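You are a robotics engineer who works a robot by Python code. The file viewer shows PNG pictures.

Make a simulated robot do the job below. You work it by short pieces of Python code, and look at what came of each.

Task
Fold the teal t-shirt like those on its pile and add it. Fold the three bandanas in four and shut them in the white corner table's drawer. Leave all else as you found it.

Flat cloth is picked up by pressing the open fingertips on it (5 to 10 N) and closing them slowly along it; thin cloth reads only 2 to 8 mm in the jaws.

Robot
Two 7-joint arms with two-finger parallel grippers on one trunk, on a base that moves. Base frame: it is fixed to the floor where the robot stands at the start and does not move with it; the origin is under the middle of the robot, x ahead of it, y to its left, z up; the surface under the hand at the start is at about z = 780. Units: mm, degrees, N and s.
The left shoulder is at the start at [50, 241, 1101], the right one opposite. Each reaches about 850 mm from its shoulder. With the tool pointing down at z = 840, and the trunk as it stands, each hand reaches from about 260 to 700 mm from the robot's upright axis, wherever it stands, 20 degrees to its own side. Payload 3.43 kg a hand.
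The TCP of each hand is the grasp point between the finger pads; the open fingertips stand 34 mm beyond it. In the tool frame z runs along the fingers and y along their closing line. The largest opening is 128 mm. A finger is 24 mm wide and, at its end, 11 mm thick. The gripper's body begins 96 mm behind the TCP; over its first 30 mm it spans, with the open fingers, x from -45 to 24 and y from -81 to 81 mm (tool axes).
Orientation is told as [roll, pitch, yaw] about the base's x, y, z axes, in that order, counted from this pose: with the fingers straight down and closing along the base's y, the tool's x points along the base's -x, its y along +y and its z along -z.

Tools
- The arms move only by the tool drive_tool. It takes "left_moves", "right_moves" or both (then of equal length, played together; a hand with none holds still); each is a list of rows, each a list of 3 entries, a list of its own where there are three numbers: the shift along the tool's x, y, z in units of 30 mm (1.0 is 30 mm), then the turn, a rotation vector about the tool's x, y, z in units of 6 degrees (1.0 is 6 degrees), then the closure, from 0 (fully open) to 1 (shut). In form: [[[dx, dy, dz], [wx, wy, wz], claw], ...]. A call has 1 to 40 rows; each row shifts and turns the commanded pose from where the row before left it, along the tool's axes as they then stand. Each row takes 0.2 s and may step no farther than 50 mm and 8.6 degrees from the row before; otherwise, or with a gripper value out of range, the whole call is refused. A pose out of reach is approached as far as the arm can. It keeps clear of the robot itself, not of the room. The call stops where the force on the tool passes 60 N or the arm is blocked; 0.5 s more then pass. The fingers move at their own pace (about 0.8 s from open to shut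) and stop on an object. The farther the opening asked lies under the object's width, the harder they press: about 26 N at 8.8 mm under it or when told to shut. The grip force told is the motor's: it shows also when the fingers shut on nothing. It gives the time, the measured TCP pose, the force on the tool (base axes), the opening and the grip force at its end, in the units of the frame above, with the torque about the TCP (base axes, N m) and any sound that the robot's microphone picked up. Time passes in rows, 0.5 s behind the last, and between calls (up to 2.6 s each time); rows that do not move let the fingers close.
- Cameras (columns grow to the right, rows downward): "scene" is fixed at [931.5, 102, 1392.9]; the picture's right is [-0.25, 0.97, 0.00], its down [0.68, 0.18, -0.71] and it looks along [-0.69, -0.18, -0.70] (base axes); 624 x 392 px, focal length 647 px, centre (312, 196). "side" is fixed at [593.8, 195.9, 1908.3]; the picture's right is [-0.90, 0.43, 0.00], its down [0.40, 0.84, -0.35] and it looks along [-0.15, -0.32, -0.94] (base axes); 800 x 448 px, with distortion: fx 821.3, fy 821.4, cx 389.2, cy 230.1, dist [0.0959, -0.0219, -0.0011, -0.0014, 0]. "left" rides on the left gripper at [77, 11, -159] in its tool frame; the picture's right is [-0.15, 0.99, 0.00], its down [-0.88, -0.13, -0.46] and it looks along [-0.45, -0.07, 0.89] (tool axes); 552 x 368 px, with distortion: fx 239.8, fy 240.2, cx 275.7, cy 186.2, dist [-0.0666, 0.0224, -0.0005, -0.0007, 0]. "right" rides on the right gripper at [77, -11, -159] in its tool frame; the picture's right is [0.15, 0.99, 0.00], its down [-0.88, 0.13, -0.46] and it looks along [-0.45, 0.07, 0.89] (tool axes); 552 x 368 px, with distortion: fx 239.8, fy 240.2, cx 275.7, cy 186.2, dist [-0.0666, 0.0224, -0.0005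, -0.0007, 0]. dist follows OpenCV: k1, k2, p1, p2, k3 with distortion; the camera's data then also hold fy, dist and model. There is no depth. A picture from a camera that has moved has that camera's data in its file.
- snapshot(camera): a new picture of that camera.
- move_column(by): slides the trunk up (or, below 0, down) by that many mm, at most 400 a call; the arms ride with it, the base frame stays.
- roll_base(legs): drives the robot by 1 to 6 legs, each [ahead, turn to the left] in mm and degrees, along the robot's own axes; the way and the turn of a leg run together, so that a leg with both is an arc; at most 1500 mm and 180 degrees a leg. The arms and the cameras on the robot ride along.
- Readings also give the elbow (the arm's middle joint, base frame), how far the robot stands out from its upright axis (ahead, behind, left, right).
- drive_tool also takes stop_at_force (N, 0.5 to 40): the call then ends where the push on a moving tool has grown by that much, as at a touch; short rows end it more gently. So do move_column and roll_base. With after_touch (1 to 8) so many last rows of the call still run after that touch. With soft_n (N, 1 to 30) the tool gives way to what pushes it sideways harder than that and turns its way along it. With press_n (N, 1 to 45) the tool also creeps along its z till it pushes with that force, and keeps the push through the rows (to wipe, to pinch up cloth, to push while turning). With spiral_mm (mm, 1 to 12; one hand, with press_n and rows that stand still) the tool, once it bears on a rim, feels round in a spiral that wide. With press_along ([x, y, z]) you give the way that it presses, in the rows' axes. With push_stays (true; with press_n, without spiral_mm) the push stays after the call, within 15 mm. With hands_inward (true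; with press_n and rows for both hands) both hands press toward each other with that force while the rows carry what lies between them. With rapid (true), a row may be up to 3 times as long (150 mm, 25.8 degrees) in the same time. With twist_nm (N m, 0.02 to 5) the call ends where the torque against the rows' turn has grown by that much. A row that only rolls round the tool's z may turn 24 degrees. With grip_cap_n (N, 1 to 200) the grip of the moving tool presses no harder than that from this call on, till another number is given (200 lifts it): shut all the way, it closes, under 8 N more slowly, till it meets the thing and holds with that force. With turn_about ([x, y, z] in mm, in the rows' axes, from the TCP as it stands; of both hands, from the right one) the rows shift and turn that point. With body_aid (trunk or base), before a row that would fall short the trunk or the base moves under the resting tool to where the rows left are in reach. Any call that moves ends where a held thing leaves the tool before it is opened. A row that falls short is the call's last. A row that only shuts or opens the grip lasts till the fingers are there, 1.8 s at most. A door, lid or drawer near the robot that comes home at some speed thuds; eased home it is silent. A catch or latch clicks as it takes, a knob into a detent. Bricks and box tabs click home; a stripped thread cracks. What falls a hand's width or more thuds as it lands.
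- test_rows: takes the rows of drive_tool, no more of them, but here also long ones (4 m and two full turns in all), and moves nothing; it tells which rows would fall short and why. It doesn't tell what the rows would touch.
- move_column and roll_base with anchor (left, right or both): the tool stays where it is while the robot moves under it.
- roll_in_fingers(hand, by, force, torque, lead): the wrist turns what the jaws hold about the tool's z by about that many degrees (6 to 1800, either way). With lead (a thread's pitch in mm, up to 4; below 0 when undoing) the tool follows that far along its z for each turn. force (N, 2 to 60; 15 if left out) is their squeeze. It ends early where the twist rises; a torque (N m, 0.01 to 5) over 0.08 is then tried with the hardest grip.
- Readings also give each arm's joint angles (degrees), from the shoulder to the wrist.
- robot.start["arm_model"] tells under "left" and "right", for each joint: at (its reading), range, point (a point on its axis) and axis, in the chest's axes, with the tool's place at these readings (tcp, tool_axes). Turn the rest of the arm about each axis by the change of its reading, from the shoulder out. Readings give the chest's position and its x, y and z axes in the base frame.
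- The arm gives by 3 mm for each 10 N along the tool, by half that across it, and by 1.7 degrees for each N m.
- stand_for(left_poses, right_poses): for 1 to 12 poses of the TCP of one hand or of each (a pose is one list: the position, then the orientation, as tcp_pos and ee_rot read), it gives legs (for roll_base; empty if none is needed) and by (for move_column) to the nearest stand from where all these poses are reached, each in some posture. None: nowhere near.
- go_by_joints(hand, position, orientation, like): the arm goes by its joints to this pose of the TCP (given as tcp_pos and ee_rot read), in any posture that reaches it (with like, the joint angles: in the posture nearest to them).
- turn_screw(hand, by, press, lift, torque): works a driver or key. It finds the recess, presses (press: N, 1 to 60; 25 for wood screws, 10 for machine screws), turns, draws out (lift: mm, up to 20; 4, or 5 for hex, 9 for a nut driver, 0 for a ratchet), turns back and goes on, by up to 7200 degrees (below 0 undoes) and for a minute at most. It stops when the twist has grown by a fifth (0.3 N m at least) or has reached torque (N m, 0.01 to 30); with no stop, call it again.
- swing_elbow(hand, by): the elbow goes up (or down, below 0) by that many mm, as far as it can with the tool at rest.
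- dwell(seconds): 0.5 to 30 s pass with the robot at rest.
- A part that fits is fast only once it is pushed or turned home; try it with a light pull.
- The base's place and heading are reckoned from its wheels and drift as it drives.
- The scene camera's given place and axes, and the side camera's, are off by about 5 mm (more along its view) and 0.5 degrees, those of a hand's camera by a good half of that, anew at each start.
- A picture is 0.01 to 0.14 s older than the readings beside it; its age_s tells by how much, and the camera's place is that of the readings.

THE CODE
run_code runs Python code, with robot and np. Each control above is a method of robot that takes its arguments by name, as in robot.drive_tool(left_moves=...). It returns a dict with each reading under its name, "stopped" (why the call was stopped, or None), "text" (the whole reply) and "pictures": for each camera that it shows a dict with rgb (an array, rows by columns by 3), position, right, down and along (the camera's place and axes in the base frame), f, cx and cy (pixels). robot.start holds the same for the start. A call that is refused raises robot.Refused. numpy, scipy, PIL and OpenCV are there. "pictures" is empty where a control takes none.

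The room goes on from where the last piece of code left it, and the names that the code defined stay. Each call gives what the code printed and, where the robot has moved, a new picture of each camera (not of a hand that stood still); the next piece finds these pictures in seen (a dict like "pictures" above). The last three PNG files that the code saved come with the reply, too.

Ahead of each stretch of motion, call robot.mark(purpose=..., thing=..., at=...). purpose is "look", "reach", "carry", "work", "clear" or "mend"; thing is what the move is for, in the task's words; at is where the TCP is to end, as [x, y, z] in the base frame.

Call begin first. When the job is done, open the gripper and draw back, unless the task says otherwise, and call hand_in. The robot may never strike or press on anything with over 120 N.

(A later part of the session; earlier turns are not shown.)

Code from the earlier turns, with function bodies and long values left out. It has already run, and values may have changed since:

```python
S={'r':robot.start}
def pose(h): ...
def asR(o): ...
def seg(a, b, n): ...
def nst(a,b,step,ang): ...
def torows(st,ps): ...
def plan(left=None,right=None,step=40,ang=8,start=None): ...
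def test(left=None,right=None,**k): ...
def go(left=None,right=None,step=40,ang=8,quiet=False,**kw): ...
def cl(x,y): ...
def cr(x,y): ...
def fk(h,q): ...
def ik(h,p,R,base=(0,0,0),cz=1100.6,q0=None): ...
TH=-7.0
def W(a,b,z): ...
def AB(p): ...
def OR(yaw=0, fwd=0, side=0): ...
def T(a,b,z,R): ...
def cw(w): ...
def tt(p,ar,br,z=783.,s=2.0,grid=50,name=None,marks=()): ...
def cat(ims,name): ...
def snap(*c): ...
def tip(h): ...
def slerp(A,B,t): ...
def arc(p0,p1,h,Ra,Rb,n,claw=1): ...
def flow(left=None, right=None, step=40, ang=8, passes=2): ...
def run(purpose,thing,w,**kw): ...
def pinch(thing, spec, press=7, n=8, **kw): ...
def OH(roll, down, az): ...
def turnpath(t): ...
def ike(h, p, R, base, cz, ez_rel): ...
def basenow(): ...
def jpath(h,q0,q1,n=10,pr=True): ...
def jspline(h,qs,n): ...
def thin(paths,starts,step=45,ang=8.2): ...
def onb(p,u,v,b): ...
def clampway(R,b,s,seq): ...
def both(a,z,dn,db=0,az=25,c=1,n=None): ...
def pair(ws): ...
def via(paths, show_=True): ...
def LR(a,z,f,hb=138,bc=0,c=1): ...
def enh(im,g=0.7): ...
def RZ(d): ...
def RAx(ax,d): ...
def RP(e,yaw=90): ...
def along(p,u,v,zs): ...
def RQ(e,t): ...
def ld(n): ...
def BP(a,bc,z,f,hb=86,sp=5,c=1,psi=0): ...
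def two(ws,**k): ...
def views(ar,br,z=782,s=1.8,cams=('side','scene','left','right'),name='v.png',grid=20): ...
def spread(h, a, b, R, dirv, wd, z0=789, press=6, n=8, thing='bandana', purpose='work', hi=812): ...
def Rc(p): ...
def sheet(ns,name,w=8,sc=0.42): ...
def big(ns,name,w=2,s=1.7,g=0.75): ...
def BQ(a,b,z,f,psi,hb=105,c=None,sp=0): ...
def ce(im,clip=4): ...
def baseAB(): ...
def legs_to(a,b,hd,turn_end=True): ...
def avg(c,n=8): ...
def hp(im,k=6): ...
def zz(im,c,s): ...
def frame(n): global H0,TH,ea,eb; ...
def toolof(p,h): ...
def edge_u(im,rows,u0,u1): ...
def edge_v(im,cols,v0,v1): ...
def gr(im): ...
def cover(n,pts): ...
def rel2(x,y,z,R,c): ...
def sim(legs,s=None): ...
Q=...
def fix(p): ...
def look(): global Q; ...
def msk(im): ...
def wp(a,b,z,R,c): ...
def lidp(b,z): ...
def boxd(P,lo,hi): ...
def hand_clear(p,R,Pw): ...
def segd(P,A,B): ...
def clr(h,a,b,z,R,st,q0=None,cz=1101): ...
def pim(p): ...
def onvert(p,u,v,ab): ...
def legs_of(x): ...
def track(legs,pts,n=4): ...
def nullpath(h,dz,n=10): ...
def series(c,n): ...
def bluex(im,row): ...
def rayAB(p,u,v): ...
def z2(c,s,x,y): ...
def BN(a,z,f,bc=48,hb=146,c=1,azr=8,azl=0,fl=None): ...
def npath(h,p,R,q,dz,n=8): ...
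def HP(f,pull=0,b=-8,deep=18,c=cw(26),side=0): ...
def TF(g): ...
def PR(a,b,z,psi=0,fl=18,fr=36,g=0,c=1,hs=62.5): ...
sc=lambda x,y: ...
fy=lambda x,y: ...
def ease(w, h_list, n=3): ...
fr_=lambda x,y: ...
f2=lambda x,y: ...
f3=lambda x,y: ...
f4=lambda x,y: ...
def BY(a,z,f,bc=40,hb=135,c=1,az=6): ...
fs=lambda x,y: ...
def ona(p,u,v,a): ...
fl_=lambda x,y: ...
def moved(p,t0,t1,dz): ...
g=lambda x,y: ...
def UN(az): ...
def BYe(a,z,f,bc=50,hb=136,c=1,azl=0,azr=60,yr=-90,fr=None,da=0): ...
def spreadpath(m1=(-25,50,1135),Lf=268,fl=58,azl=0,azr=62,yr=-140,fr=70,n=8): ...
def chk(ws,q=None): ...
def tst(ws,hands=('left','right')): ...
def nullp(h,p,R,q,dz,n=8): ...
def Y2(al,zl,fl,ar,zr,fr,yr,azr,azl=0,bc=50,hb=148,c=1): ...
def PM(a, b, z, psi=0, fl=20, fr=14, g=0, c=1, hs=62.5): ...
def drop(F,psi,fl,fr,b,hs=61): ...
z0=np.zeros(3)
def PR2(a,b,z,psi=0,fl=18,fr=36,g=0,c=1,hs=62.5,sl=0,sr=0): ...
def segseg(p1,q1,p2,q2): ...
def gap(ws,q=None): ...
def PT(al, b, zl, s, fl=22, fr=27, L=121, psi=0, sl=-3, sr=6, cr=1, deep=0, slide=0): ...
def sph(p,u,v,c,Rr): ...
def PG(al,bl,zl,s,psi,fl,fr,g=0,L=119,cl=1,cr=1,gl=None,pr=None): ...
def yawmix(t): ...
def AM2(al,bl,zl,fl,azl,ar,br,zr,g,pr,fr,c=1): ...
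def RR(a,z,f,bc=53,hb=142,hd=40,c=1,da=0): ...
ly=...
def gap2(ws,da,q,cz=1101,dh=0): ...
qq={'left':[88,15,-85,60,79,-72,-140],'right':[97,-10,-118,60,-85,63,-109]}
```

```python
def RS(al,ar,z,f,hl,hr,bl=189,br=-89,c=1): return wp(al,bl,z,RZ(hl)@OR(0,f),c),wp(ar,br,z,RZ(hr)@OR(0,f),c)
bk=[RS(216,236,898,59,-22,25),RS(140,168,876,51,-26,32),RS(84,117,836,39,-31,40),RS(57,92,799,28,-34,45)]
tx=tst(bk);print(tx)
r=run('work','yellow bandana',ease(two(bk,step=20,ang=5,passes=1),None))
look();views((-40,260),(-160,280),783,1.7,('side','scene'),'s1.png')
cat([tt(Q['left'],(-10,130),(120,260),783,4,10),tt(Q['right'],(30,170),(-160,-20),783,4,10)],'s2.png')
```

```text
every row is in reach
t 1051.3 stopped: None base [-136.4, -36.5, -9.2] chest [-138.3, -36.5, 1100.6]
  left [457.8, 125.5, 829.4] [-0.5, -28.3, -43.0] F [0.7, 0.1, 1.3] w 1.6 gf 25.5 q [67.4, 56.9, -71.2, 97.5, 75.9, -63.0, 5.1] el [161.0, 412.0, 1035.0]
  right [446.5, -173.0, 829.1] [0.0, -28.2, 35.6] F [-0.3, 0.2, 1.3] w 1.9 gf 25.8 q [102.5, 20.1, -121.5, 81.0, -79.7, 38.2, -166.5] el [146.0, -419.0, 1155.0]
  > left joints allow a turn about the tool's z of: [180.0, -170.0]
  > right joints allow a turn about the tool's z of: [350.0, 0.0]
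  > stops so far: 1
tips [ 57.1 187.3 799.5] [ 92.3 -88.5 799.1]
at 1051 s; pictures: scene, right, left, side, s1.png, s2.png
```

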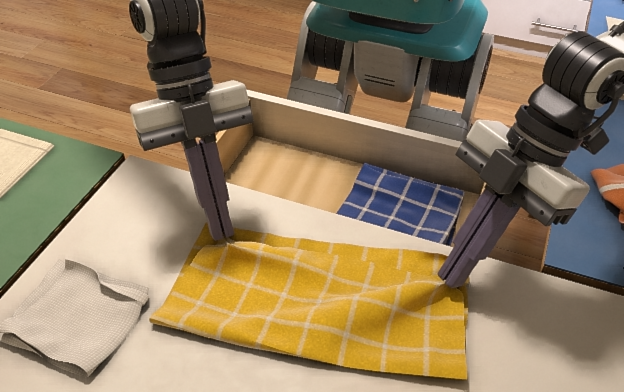

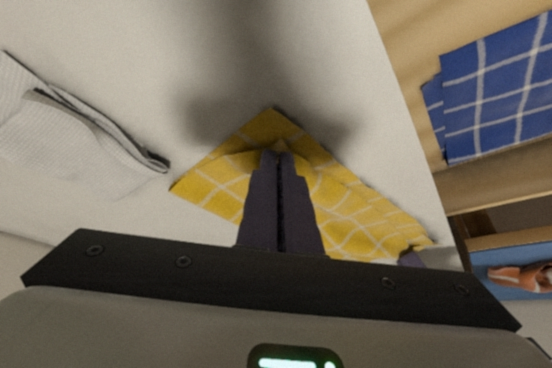

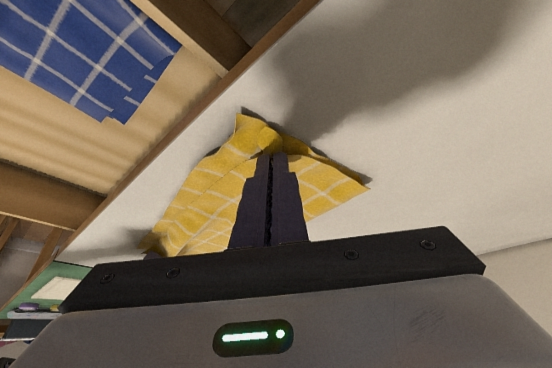

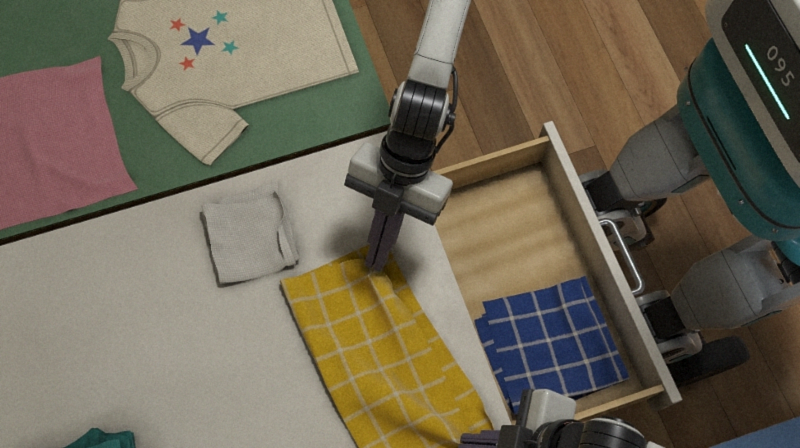

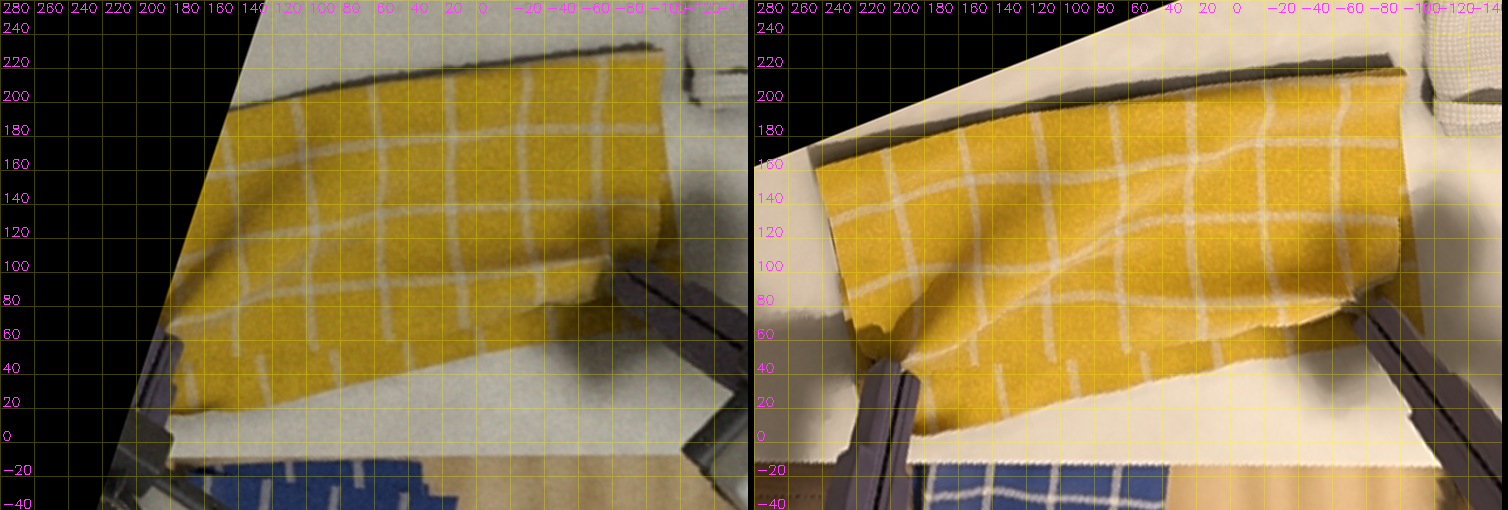

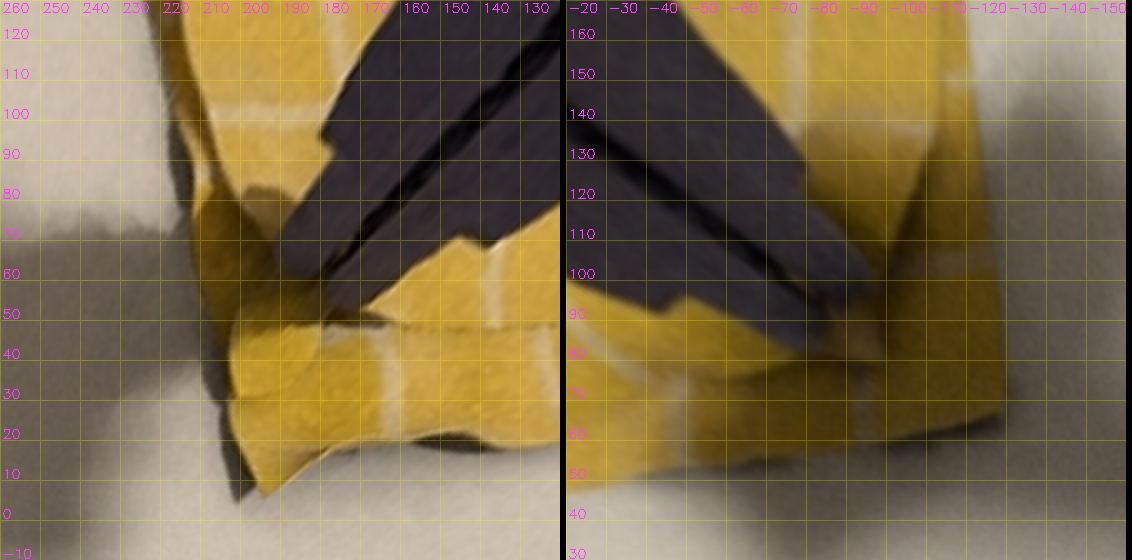

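```python
bk=[RS(54,90,828,30,-33,44,bl=184,br=-93),RS(40,78,830,30,-33,44,bl=177,br=-100),RS(36,77,797,27,-33,44,bl=175,br=-101)]
r=run('work','yellow bandana',ease(two(bk,step=9,ang=5,passes=1),None))
look();views((-40,260),(-160,280),783,1.7,('side','scene'),'s3.png')
cat([tt(Q['left'],(-30,110),(100,240),783,4,10),tt(Q['right'],(20,160),(-160,-20),783,4,10)],'s4.png')
```

```text
t 1056.5 stopped: None base [-136.4, -36.5, -9.2] chest [-138.3, -36.5, 1100.4]
  left [435.1, 116.6, 827.0] [-0.1, -26.9, -42.2] F [-0.7, -0.3, -0.4] w 1.6 gf 26.0 q [67.9, 57.8, -72.9, 103.0, 73.1, -64.3, 11.5] el [158.0, 415.0, 1037.0]
  right [429.5, -181.3, 827.3] [-0.1, -27.1, 34.4] F [0.0, 1.3, 0.9] w 1.9 gf 26.0 q [104.1, 22.1, -122.8, 85.9, -82.9, 38.3, -161.3] el [140.0, -428.0, 1161.0]
  > left joints allow a turn about the tool's z of: [180.0, -160.0]
  > right joints allow a turn about the tool's z of: [350.0, -10.0]
  > stops so far: 1
tips [ 35.8 175.7 796.7] [  76.7 -100.2  797. ]
at 1057 s; pictures: scene, right, left, side, s3.png, s4.png
```

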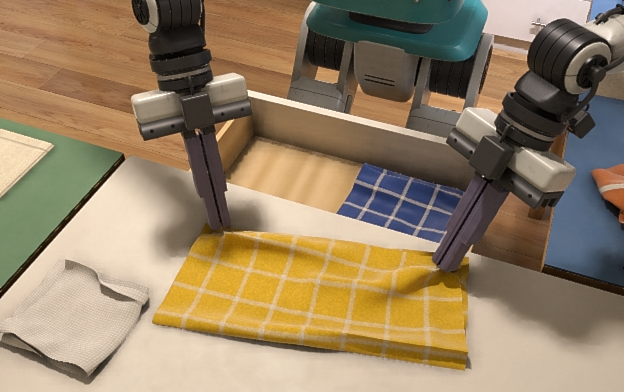

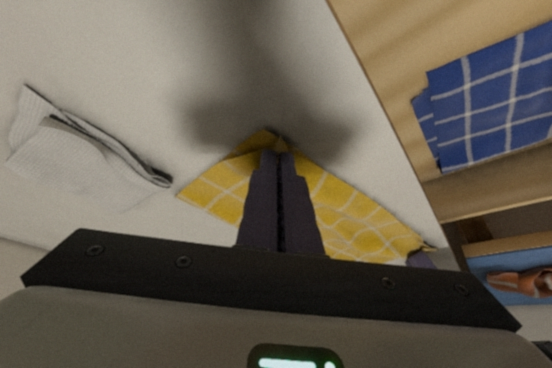

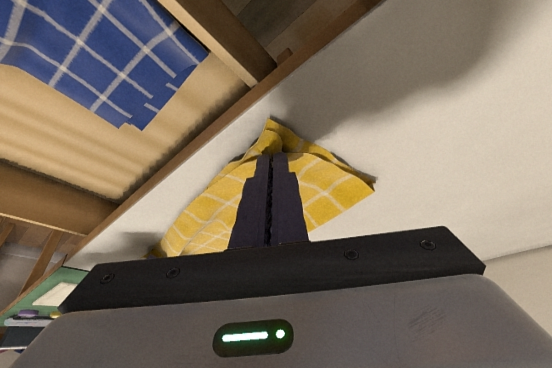

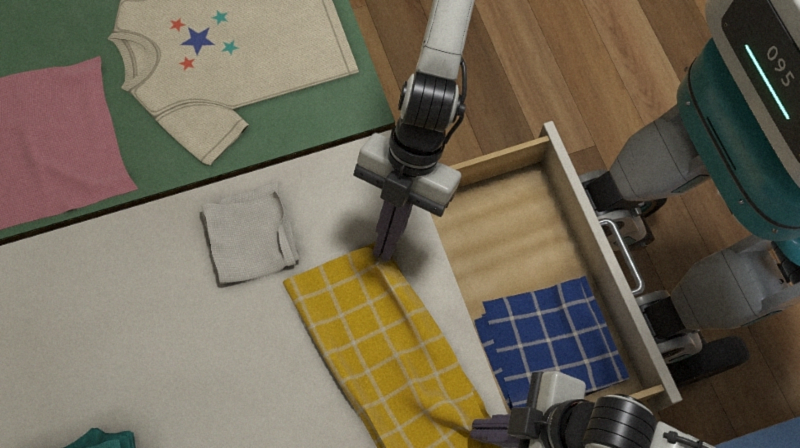

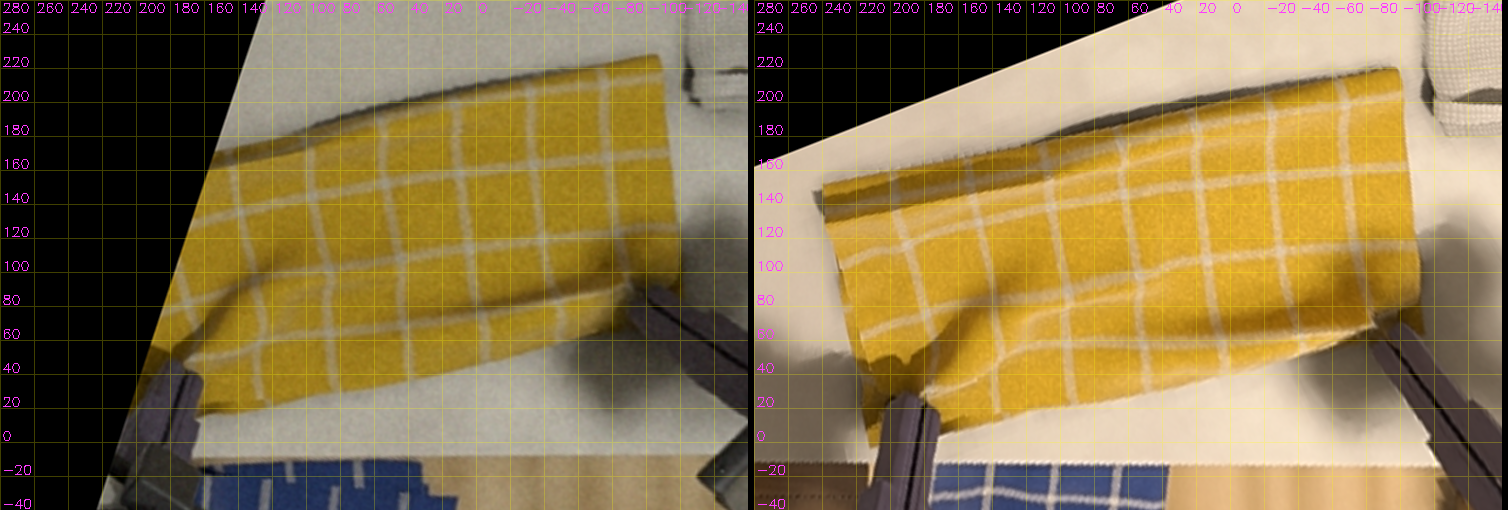

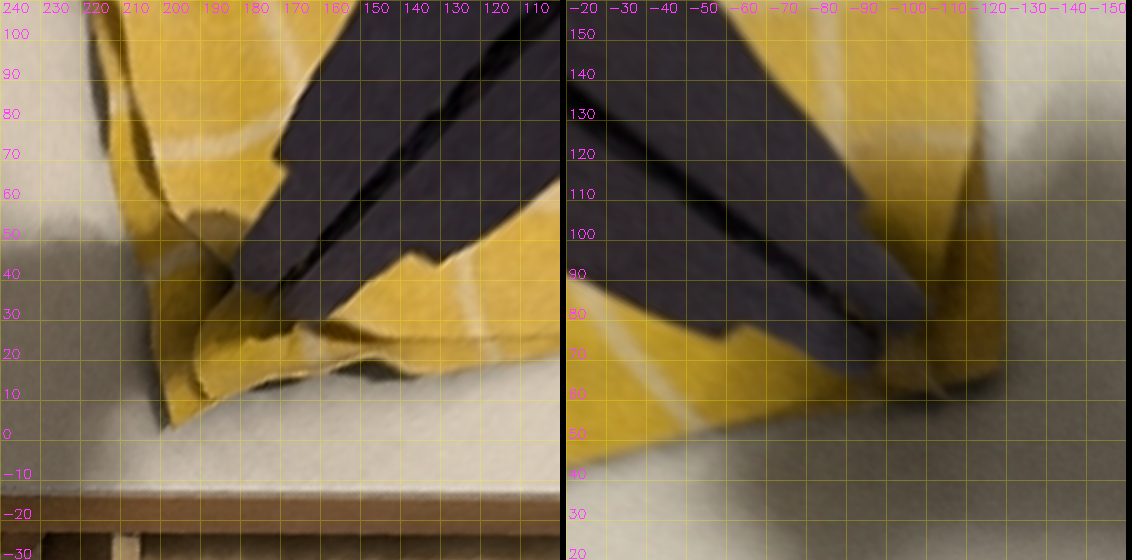

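```python
Rl,Rr=pose('left')[1],pose('right')[1];o=cw(26)
ws=[(wp(35,177,795,Rl,o),wp(77,-102,795,Rr,o))]*1+[(wp(34,179,795,Rl,o),wp(77,-104,795,Rr,o))]*3+[(wp(32,181,805,Rl,o),wp(75,-106,805,Rr,o))]
RF=RZ(8)@OR(-180,18);RN=RZ(8)@OR(0,30)
def yl(t): return RZ(-33*(1-t)+8*t)@OR(-180*t,27+(18-27)*t)
mv=[(wp(36,186,832,yl(.06),o),wp(70,-105,830,Rr,o)),(wp(110,170,865,yl(.45),cw(45)),wp(60,-55,850,slerp(Rr,RN,.5),cw(45))),(wp(170,85,850,yl(.9),cw(66)),wp(58,18,840,RN,cw(66))),(wp(174,50,825,RF,cw(68)),wp(58,35,825,RN,cw(68)))]
gap(mv);print(tst(ws+mv))
r=run('clear','yellow bandana',{'left':[x[0] for x in ws],'right':[x[1] for x in ws]},quiet=True)
r=run('reach','yellow bandana',two(mv,step=34,ang=8,passes=1))
look();views((-10,250),(-150,250),784,1.9,('left','right'),'s1.png');views((-10,250),(-150,250),784,1.9,('side','scene'),'s2.png')
```

```text
[ 36. 186. 832.] forearm gap 439 wrist gap 439
[110. 170. 865.] forearm gap 314 wrist gap 314
[170.  85. 850.] forearm gap 158 wrist gap 180
[174.  50. 825.] forearm gap 114 wrist gap 170
every row is in reach
tips [ 31.9 180.8 805. ] [  75.1 -106.4  804.7]
t 1062.7 stopped: None base [-136.4, -36.5, -9.2] chest [-138.3, -36.5, 1100.8]
  left [551.0, -40.8, 857.0] [-0.4, 18.2, 178.5] F [0.6, -0.4, 0.1] w 68.8 gf 0.1 q [86.7, 7.8, -86.7, 45.8, 72.1, -77.4, -132.8] el [259.0, 166.0, 1084.0]
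  right [427.4, -35.3, 854.7] [0.1, -30.2, -1.1] F [0.1, -0.8, -0.3] w 66.2 gf 0.1 q [109.8, -9.4, -124.1, 76.4, -93.0, 52.1, -97.3] el [168.0, -263.0, 1193.0]
  > left joints allow a turn about the tool's z of: [40.0, -310.0]
  > right joints allow a turn about the tool's z of: [140.0, -70.0]
  > stops so far: 1
tips [173.2  49.1 824.7] [ 56.7  35.4 825.3]
at 1063 s; pictures: scene, right, left, side, s1.png, s2.png
```

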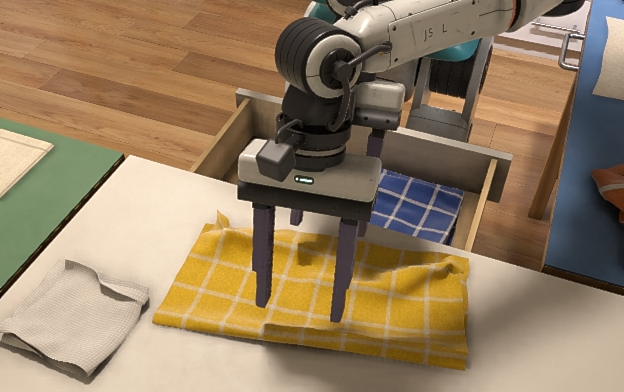

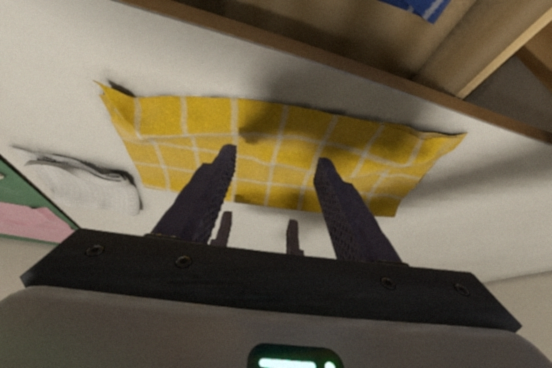

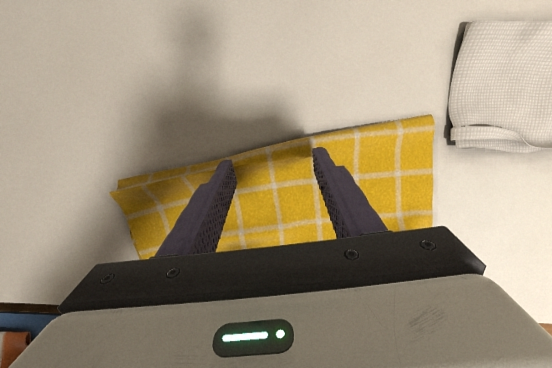

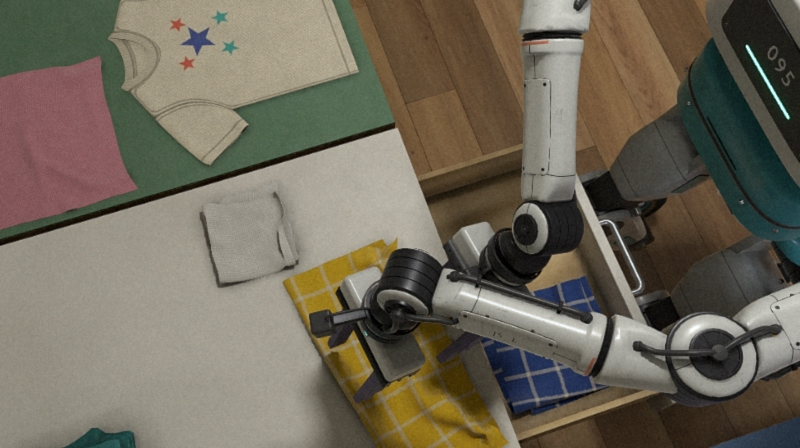

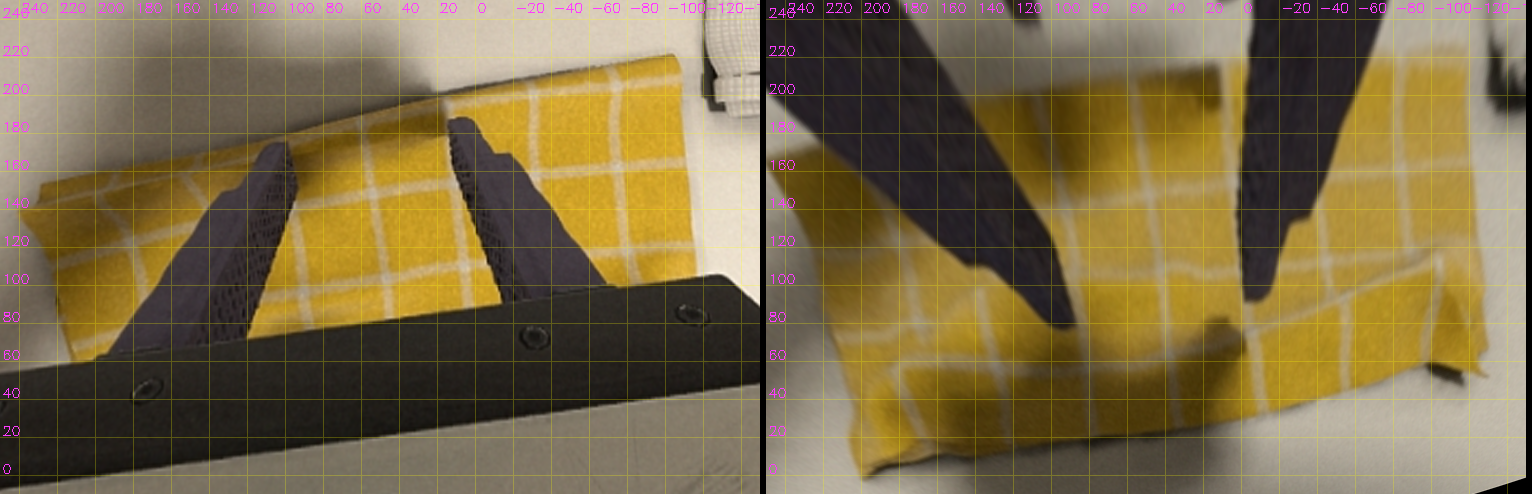

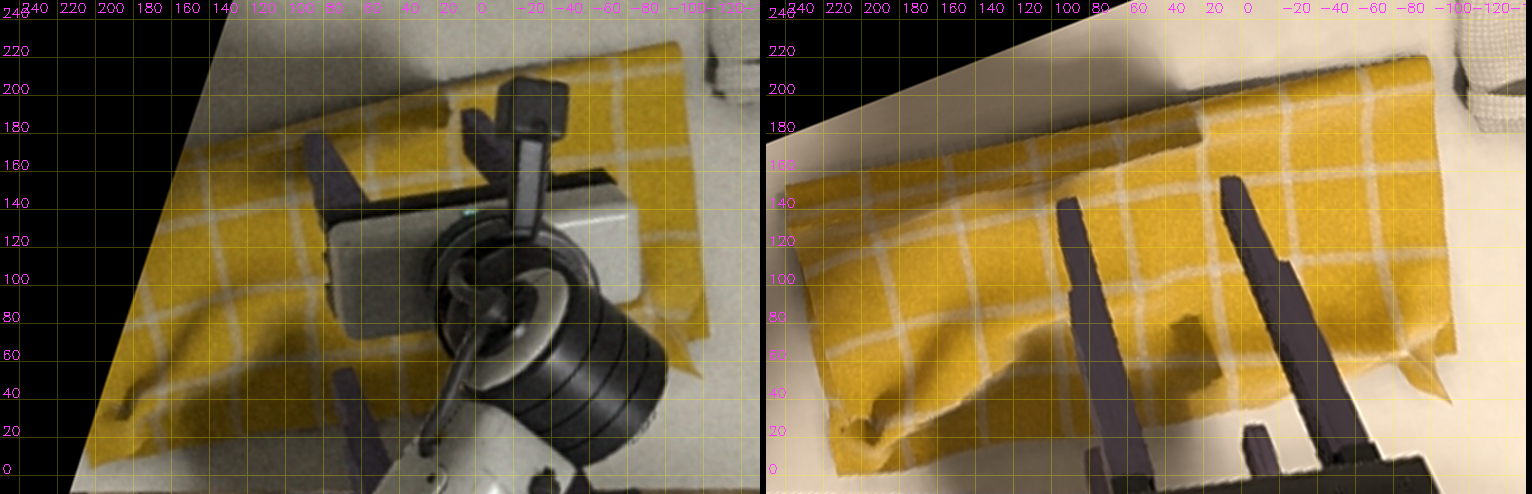

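```python
Q0=dict(Q)
r=pinch('yellow bandana',{'left':(171,48,797,RF,z0),'right':(63,33,797,RN,z0)},press=8,n=16)
look();cat([zz(enh(Q['right']['rgb']),(70,70,480,230),4)],'s3.png');views((-10,250),(-150,250),784,1.9,('side','scene'),'s4.png')
```

```text
t 1072.1 stopped: None base [-136.4, -36.5, -9.2] chest [-140.0, -36.5, 1100.8]
  left [555.6, -41.9, 817.2] [0.3, 18.5, 178.8] F [-1.0, 1.1, 9.3] w 3.2 gf 26.1 q [82.6, 6.1, -86.7, 41.7, 70.3, -72.8, -134.0] el [256.0, 157.0, 1062.0]
  right [441.8, -39.2, 816.9] [-0.1, -30.3, -1.5] F [-2.7, -1.0, 7.3] w 8.6 gf 24.8 q [102.2, -9.9, -123.9, 70.4, -98.2, 52.2, -98.5] el [178.0, -261.0, 1154.0]
  > left joints allow a turn about the tool's z of: [30.0, -310.0]
  > right joints allow a turn about the tool's z of: [140.0, -70.0]
  > stops so far: 1
tips [178.1  48.5 785. ] [ 71.7  33.7 787.5]
at 1072 s; pictures: scene, right, left, side, s3.png, s4.png
```

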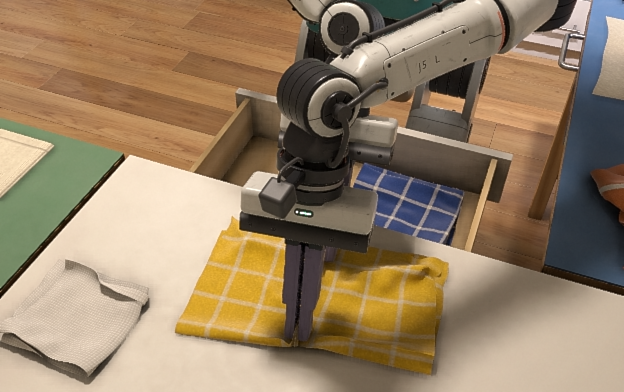

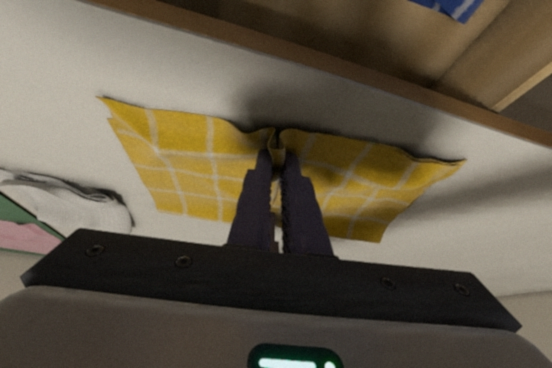

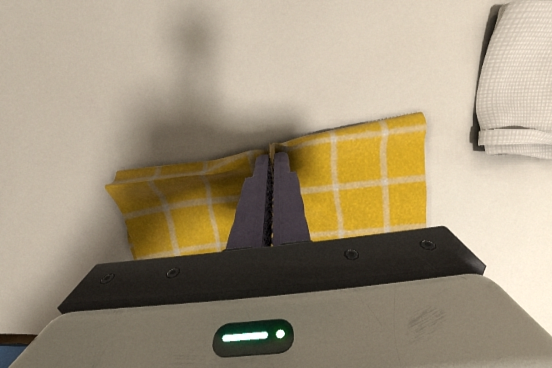

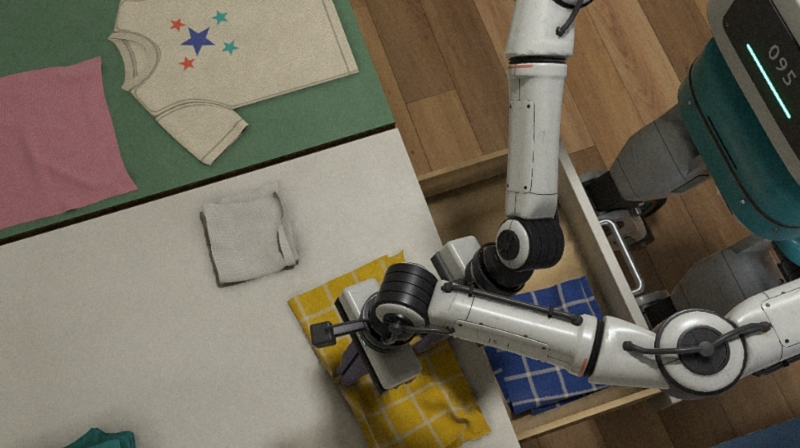

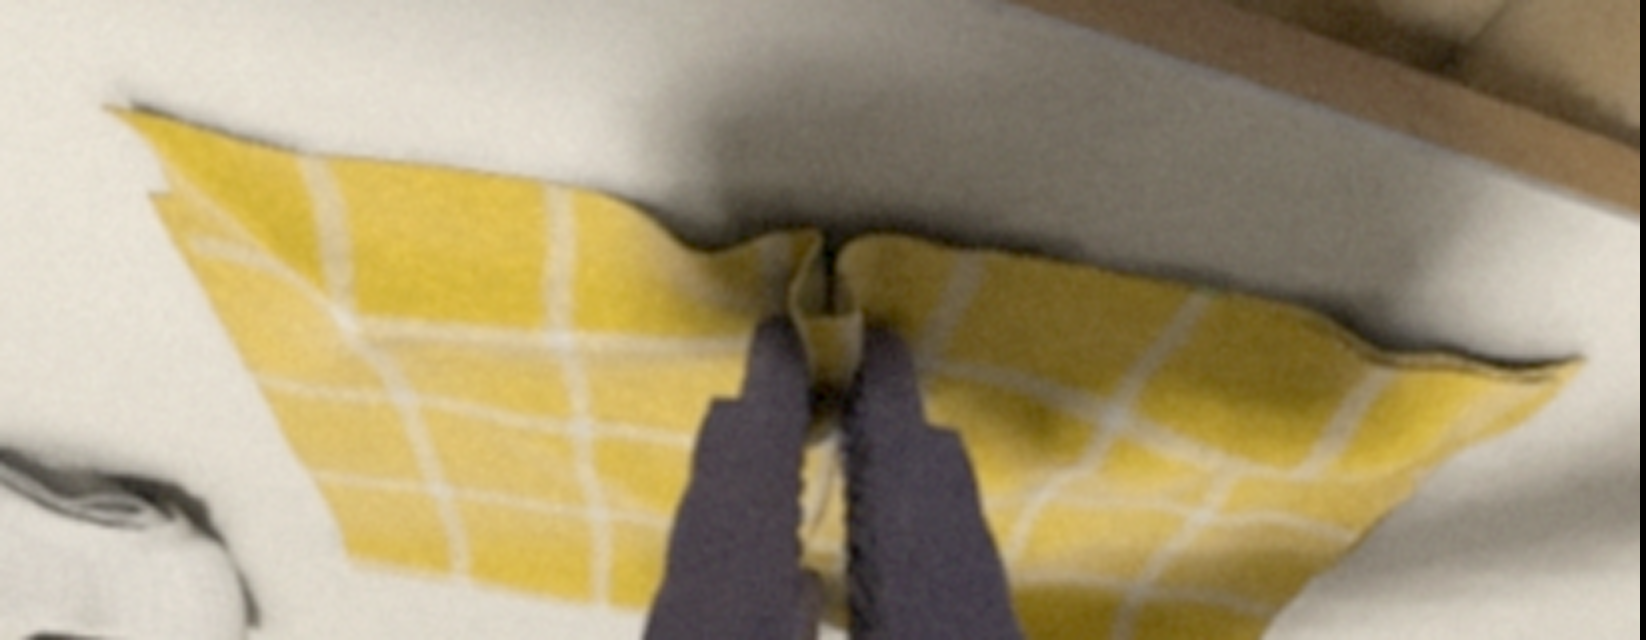

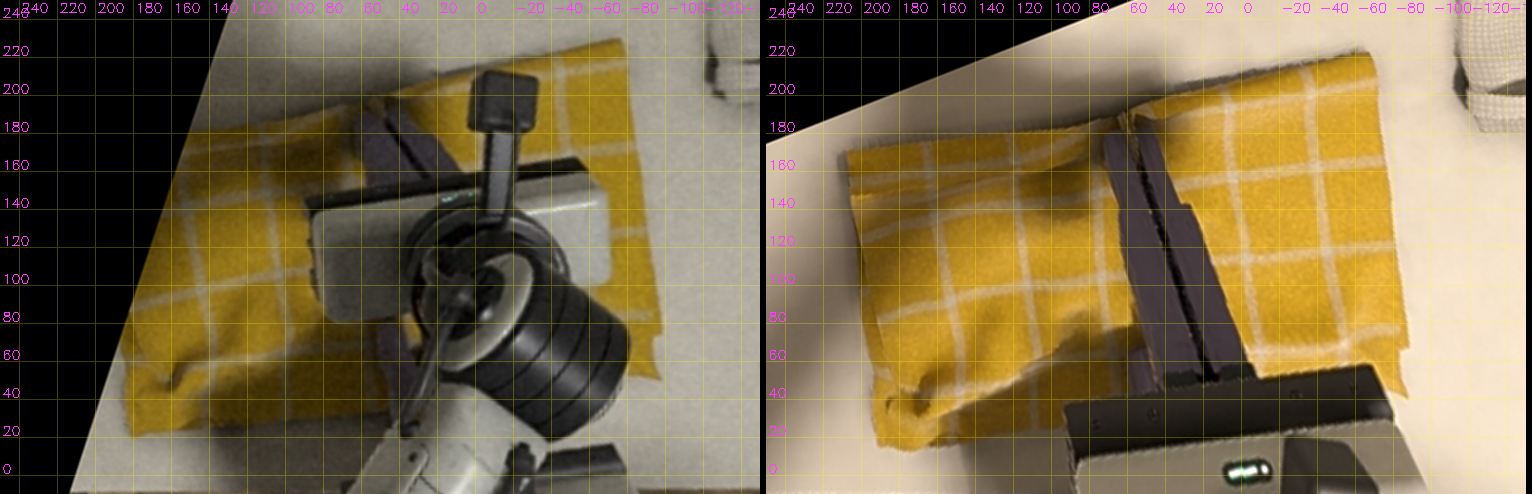

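```python
up=[PR2(125,41,810,8,19,31,hs=54),PR2(125,41,845,8,21,32,hs=54)]
r=run('work','yellow bandana',ease(two(up,step=10,ang=4,passes=0),None))
look();cat([zz(enh(Q['right']['rgb']),(110,40,450,230),4)],'s1.png')
```

```text
t 1074.4 stopped: None base [-136.4, -36.5, -9.2] chest [-138.4, -36.5, 1100.7]
  left [554.9, -42.1, 870.9] [-0.2, 20.3, 178.8] F [-1.3, -0.3, -0.4] w 2.9 gf 25.6 q [87.1, 8.5, -85.1, 47.9, 69.7, -77.8, -131.4] el [259.0, 170.0, 1087.0]
  right [440.8, -39.7, 868.9] [0.2, -31.8, -1.2] F [0.9, -0.2, -2.1] w 8.6 gf 24.2 q [108.3, -7.4, -120.5, 75.1, -96.5, 54.8, -99.0] el [171.0, -273.0, 1187.0]
  > left joints allow a turn about the tool's z of: [40.0, -310.0]
  > right joints allow a turn about the tool's z of: [130.0, -70.0]
  > stops so far: 1
tips [178.4  48.6 839. ] [ 71.5  33.4 840. ]
at 1074 s; pictures: scene, right, left, side, s1.png
```

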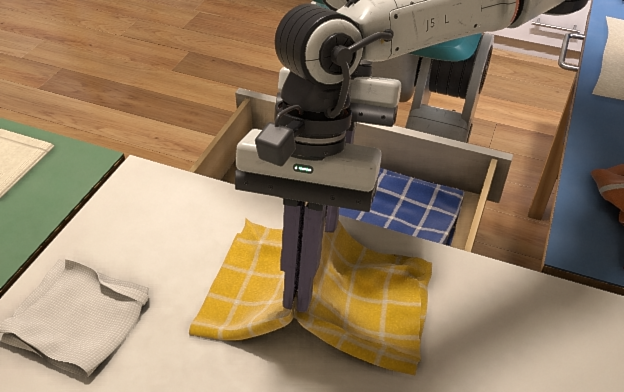

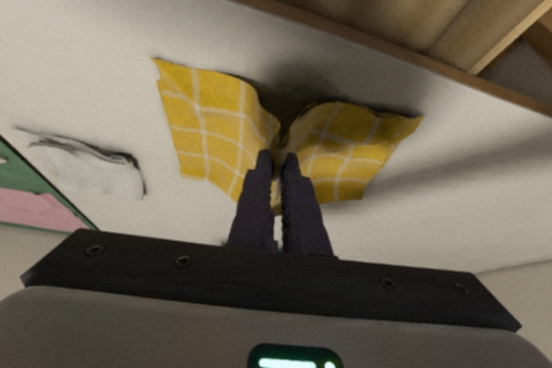

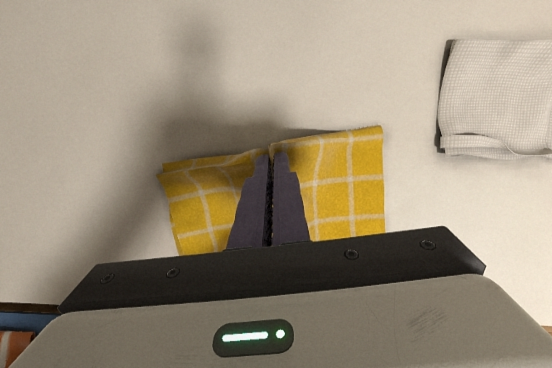

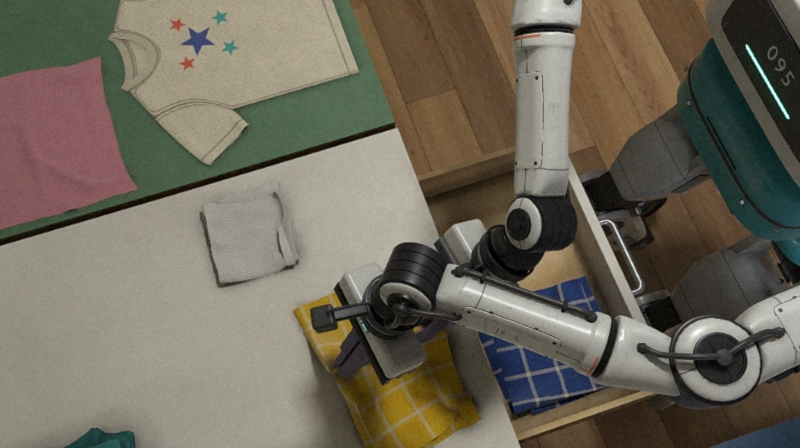

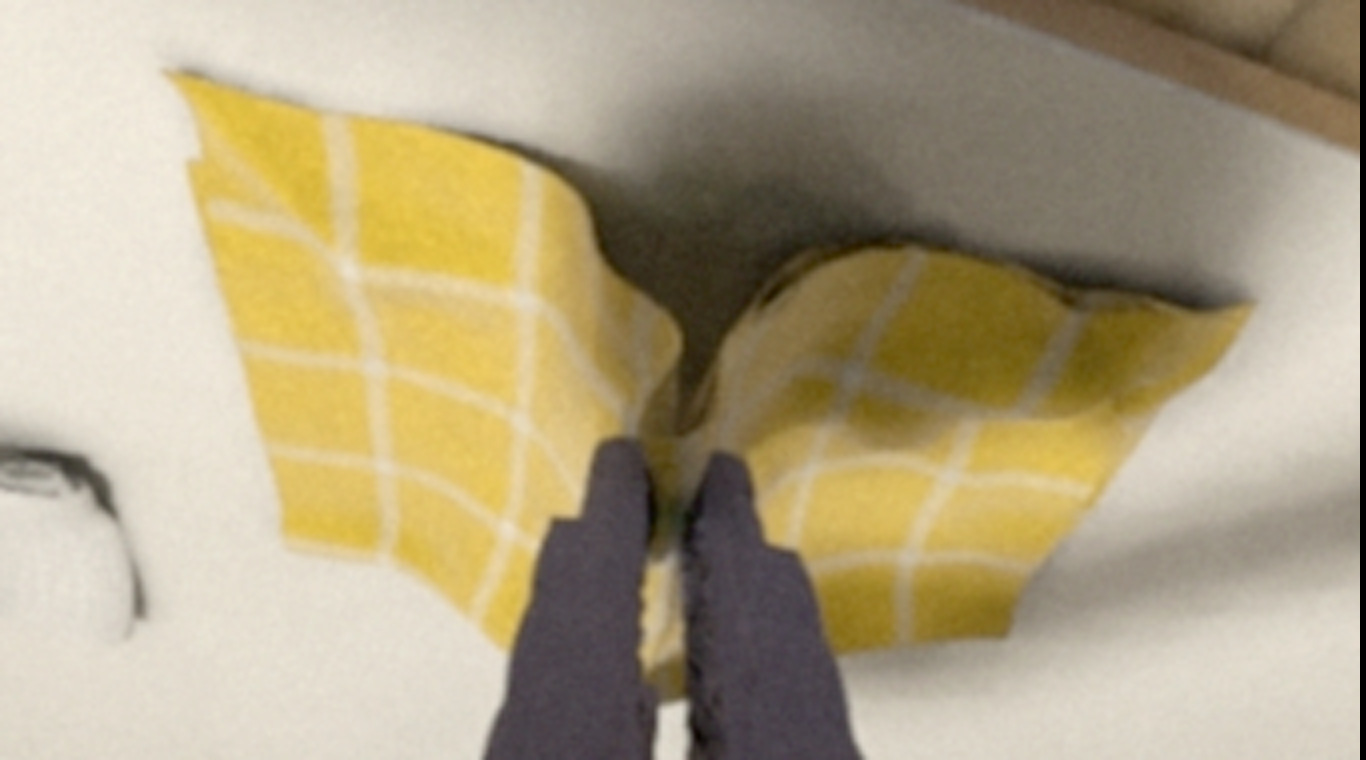

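```python
K=dict(hs=54)
cy=[PR2(124,41,900,8,23,32,**K),PR2(116,38,952,10,25,33,**K),PR2(60,0,975,42,25,33,14,**K),PR2(-10,-58,972,68,25,33,27,**K),PR2(-66,-84,950,80,25,33,32,**K),PR2(-72,-84,880,90,25,33,33,**K)]
dp=[PR(-26,-84,842,90,25,33,37,**K),PR(-24,-84,822,90,25,33,37,**K),PR(-75,-84,800,90,25,33,33,**K),PR(-136,-84,758,90,25,33,24,**K),PR(-176,-84,714,90,25,33,15,**K),PR(-186,-84,692,90,25,33,12,**K)]
gap(cy+dp);tx=tst(cy+dp);print(tx)
w=ease(two(cy,step=22,ang=5.5,passes=1),None);m=plan(w['left'],w['right'],48,8.4);print(len(m['left_moves']),robot.test_rows(**m)['text'])
```

```text
[177.  49. 900.] forearm gap 106 wrist gap 147
[169.  47. 952.] forearm gap 111 wrist gap 142
[100.  36. 975.] forearm gap 139 wrist gap 139
[ 10.  -8. 972.] forearm gap 139 wrist gap 139
[-57. -31. 950.] forearm gap 141 wrist gap 141
[-72. -30. 880.] forearm gap 142 wrist gap 142
[-26. -30. 842.] forearm gap 142 wrist gap 142
[-24. -30. 822.] forearm gap 142 wrist gap 142
[-75. -30. 800.] forearm gap 142 wrist gap 142
[-136.  -30.  758.] forearm gap 142 wrist gap 142
[-176.  -30.  714.] forearm gap 142 wrist gap 142
[-186.  -30.  692.] forearm gap 142 wrist gap 142
every row is in reach
30 every row is in reach
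at 1074 s; pictures: scene, side
```

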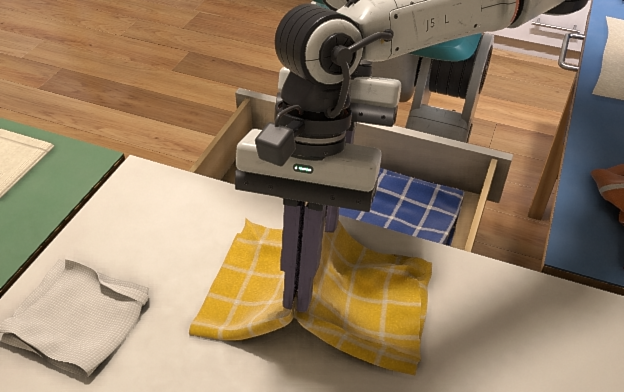

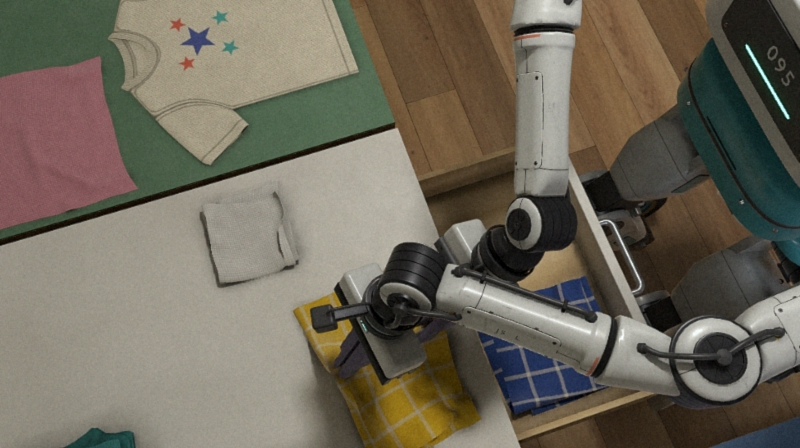

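```python
r=run('carry','yellow bandana',w)
look();cat([zz(Q['scene']['rgb'],(170,20,390,260),3),zz(enh(Q['side']['rgb']),(400,120,640,360),3)],'s2.png')
cat([zz(enh(Q['right']['rgb']),(170,20,400,240),3),zz(enh(Q['left']['rgb']),(160,40,390,260),3)],'s3.png')
```

```text
t 1080.9 stopped: None base [-136.4, -36.5, -9.2] chest [-138.3, -36.6, 1101.0]
  left [287.8, -89.2, 905.4] [35.4, 20.6, -85.4] F [-0.6, -1.5, 0.5] w 2.9 gf 25.7 q [110.9, -5.5, -109.9, 101.6, 82.8, -97.6, 20.5] el [227.0, 100.0, 1204.0]
  right [271.7, -201.6, 903.7] [-37.7, -27.3, 99.9] F [-1.5, 1.3, 1.8] w 2.2 gf 8.7 q [127.0, 50.0, -139.4, 134.0, -129.0, 23.8, -172.5] el [9.0, -537.0, 1215.0]
  > left joints allow a turn about the tool's z of: [190.0, -150.0]
  > right joints allow a turn about the tool's z of: [160.0, -10.0]
  > stops so far: 1
tips [-72.5 -28.6 879.5] [ -71.4 -137.9  879.8]
at 1081 s; pictures: scene, right, left, side, s2.png, s3.png
```

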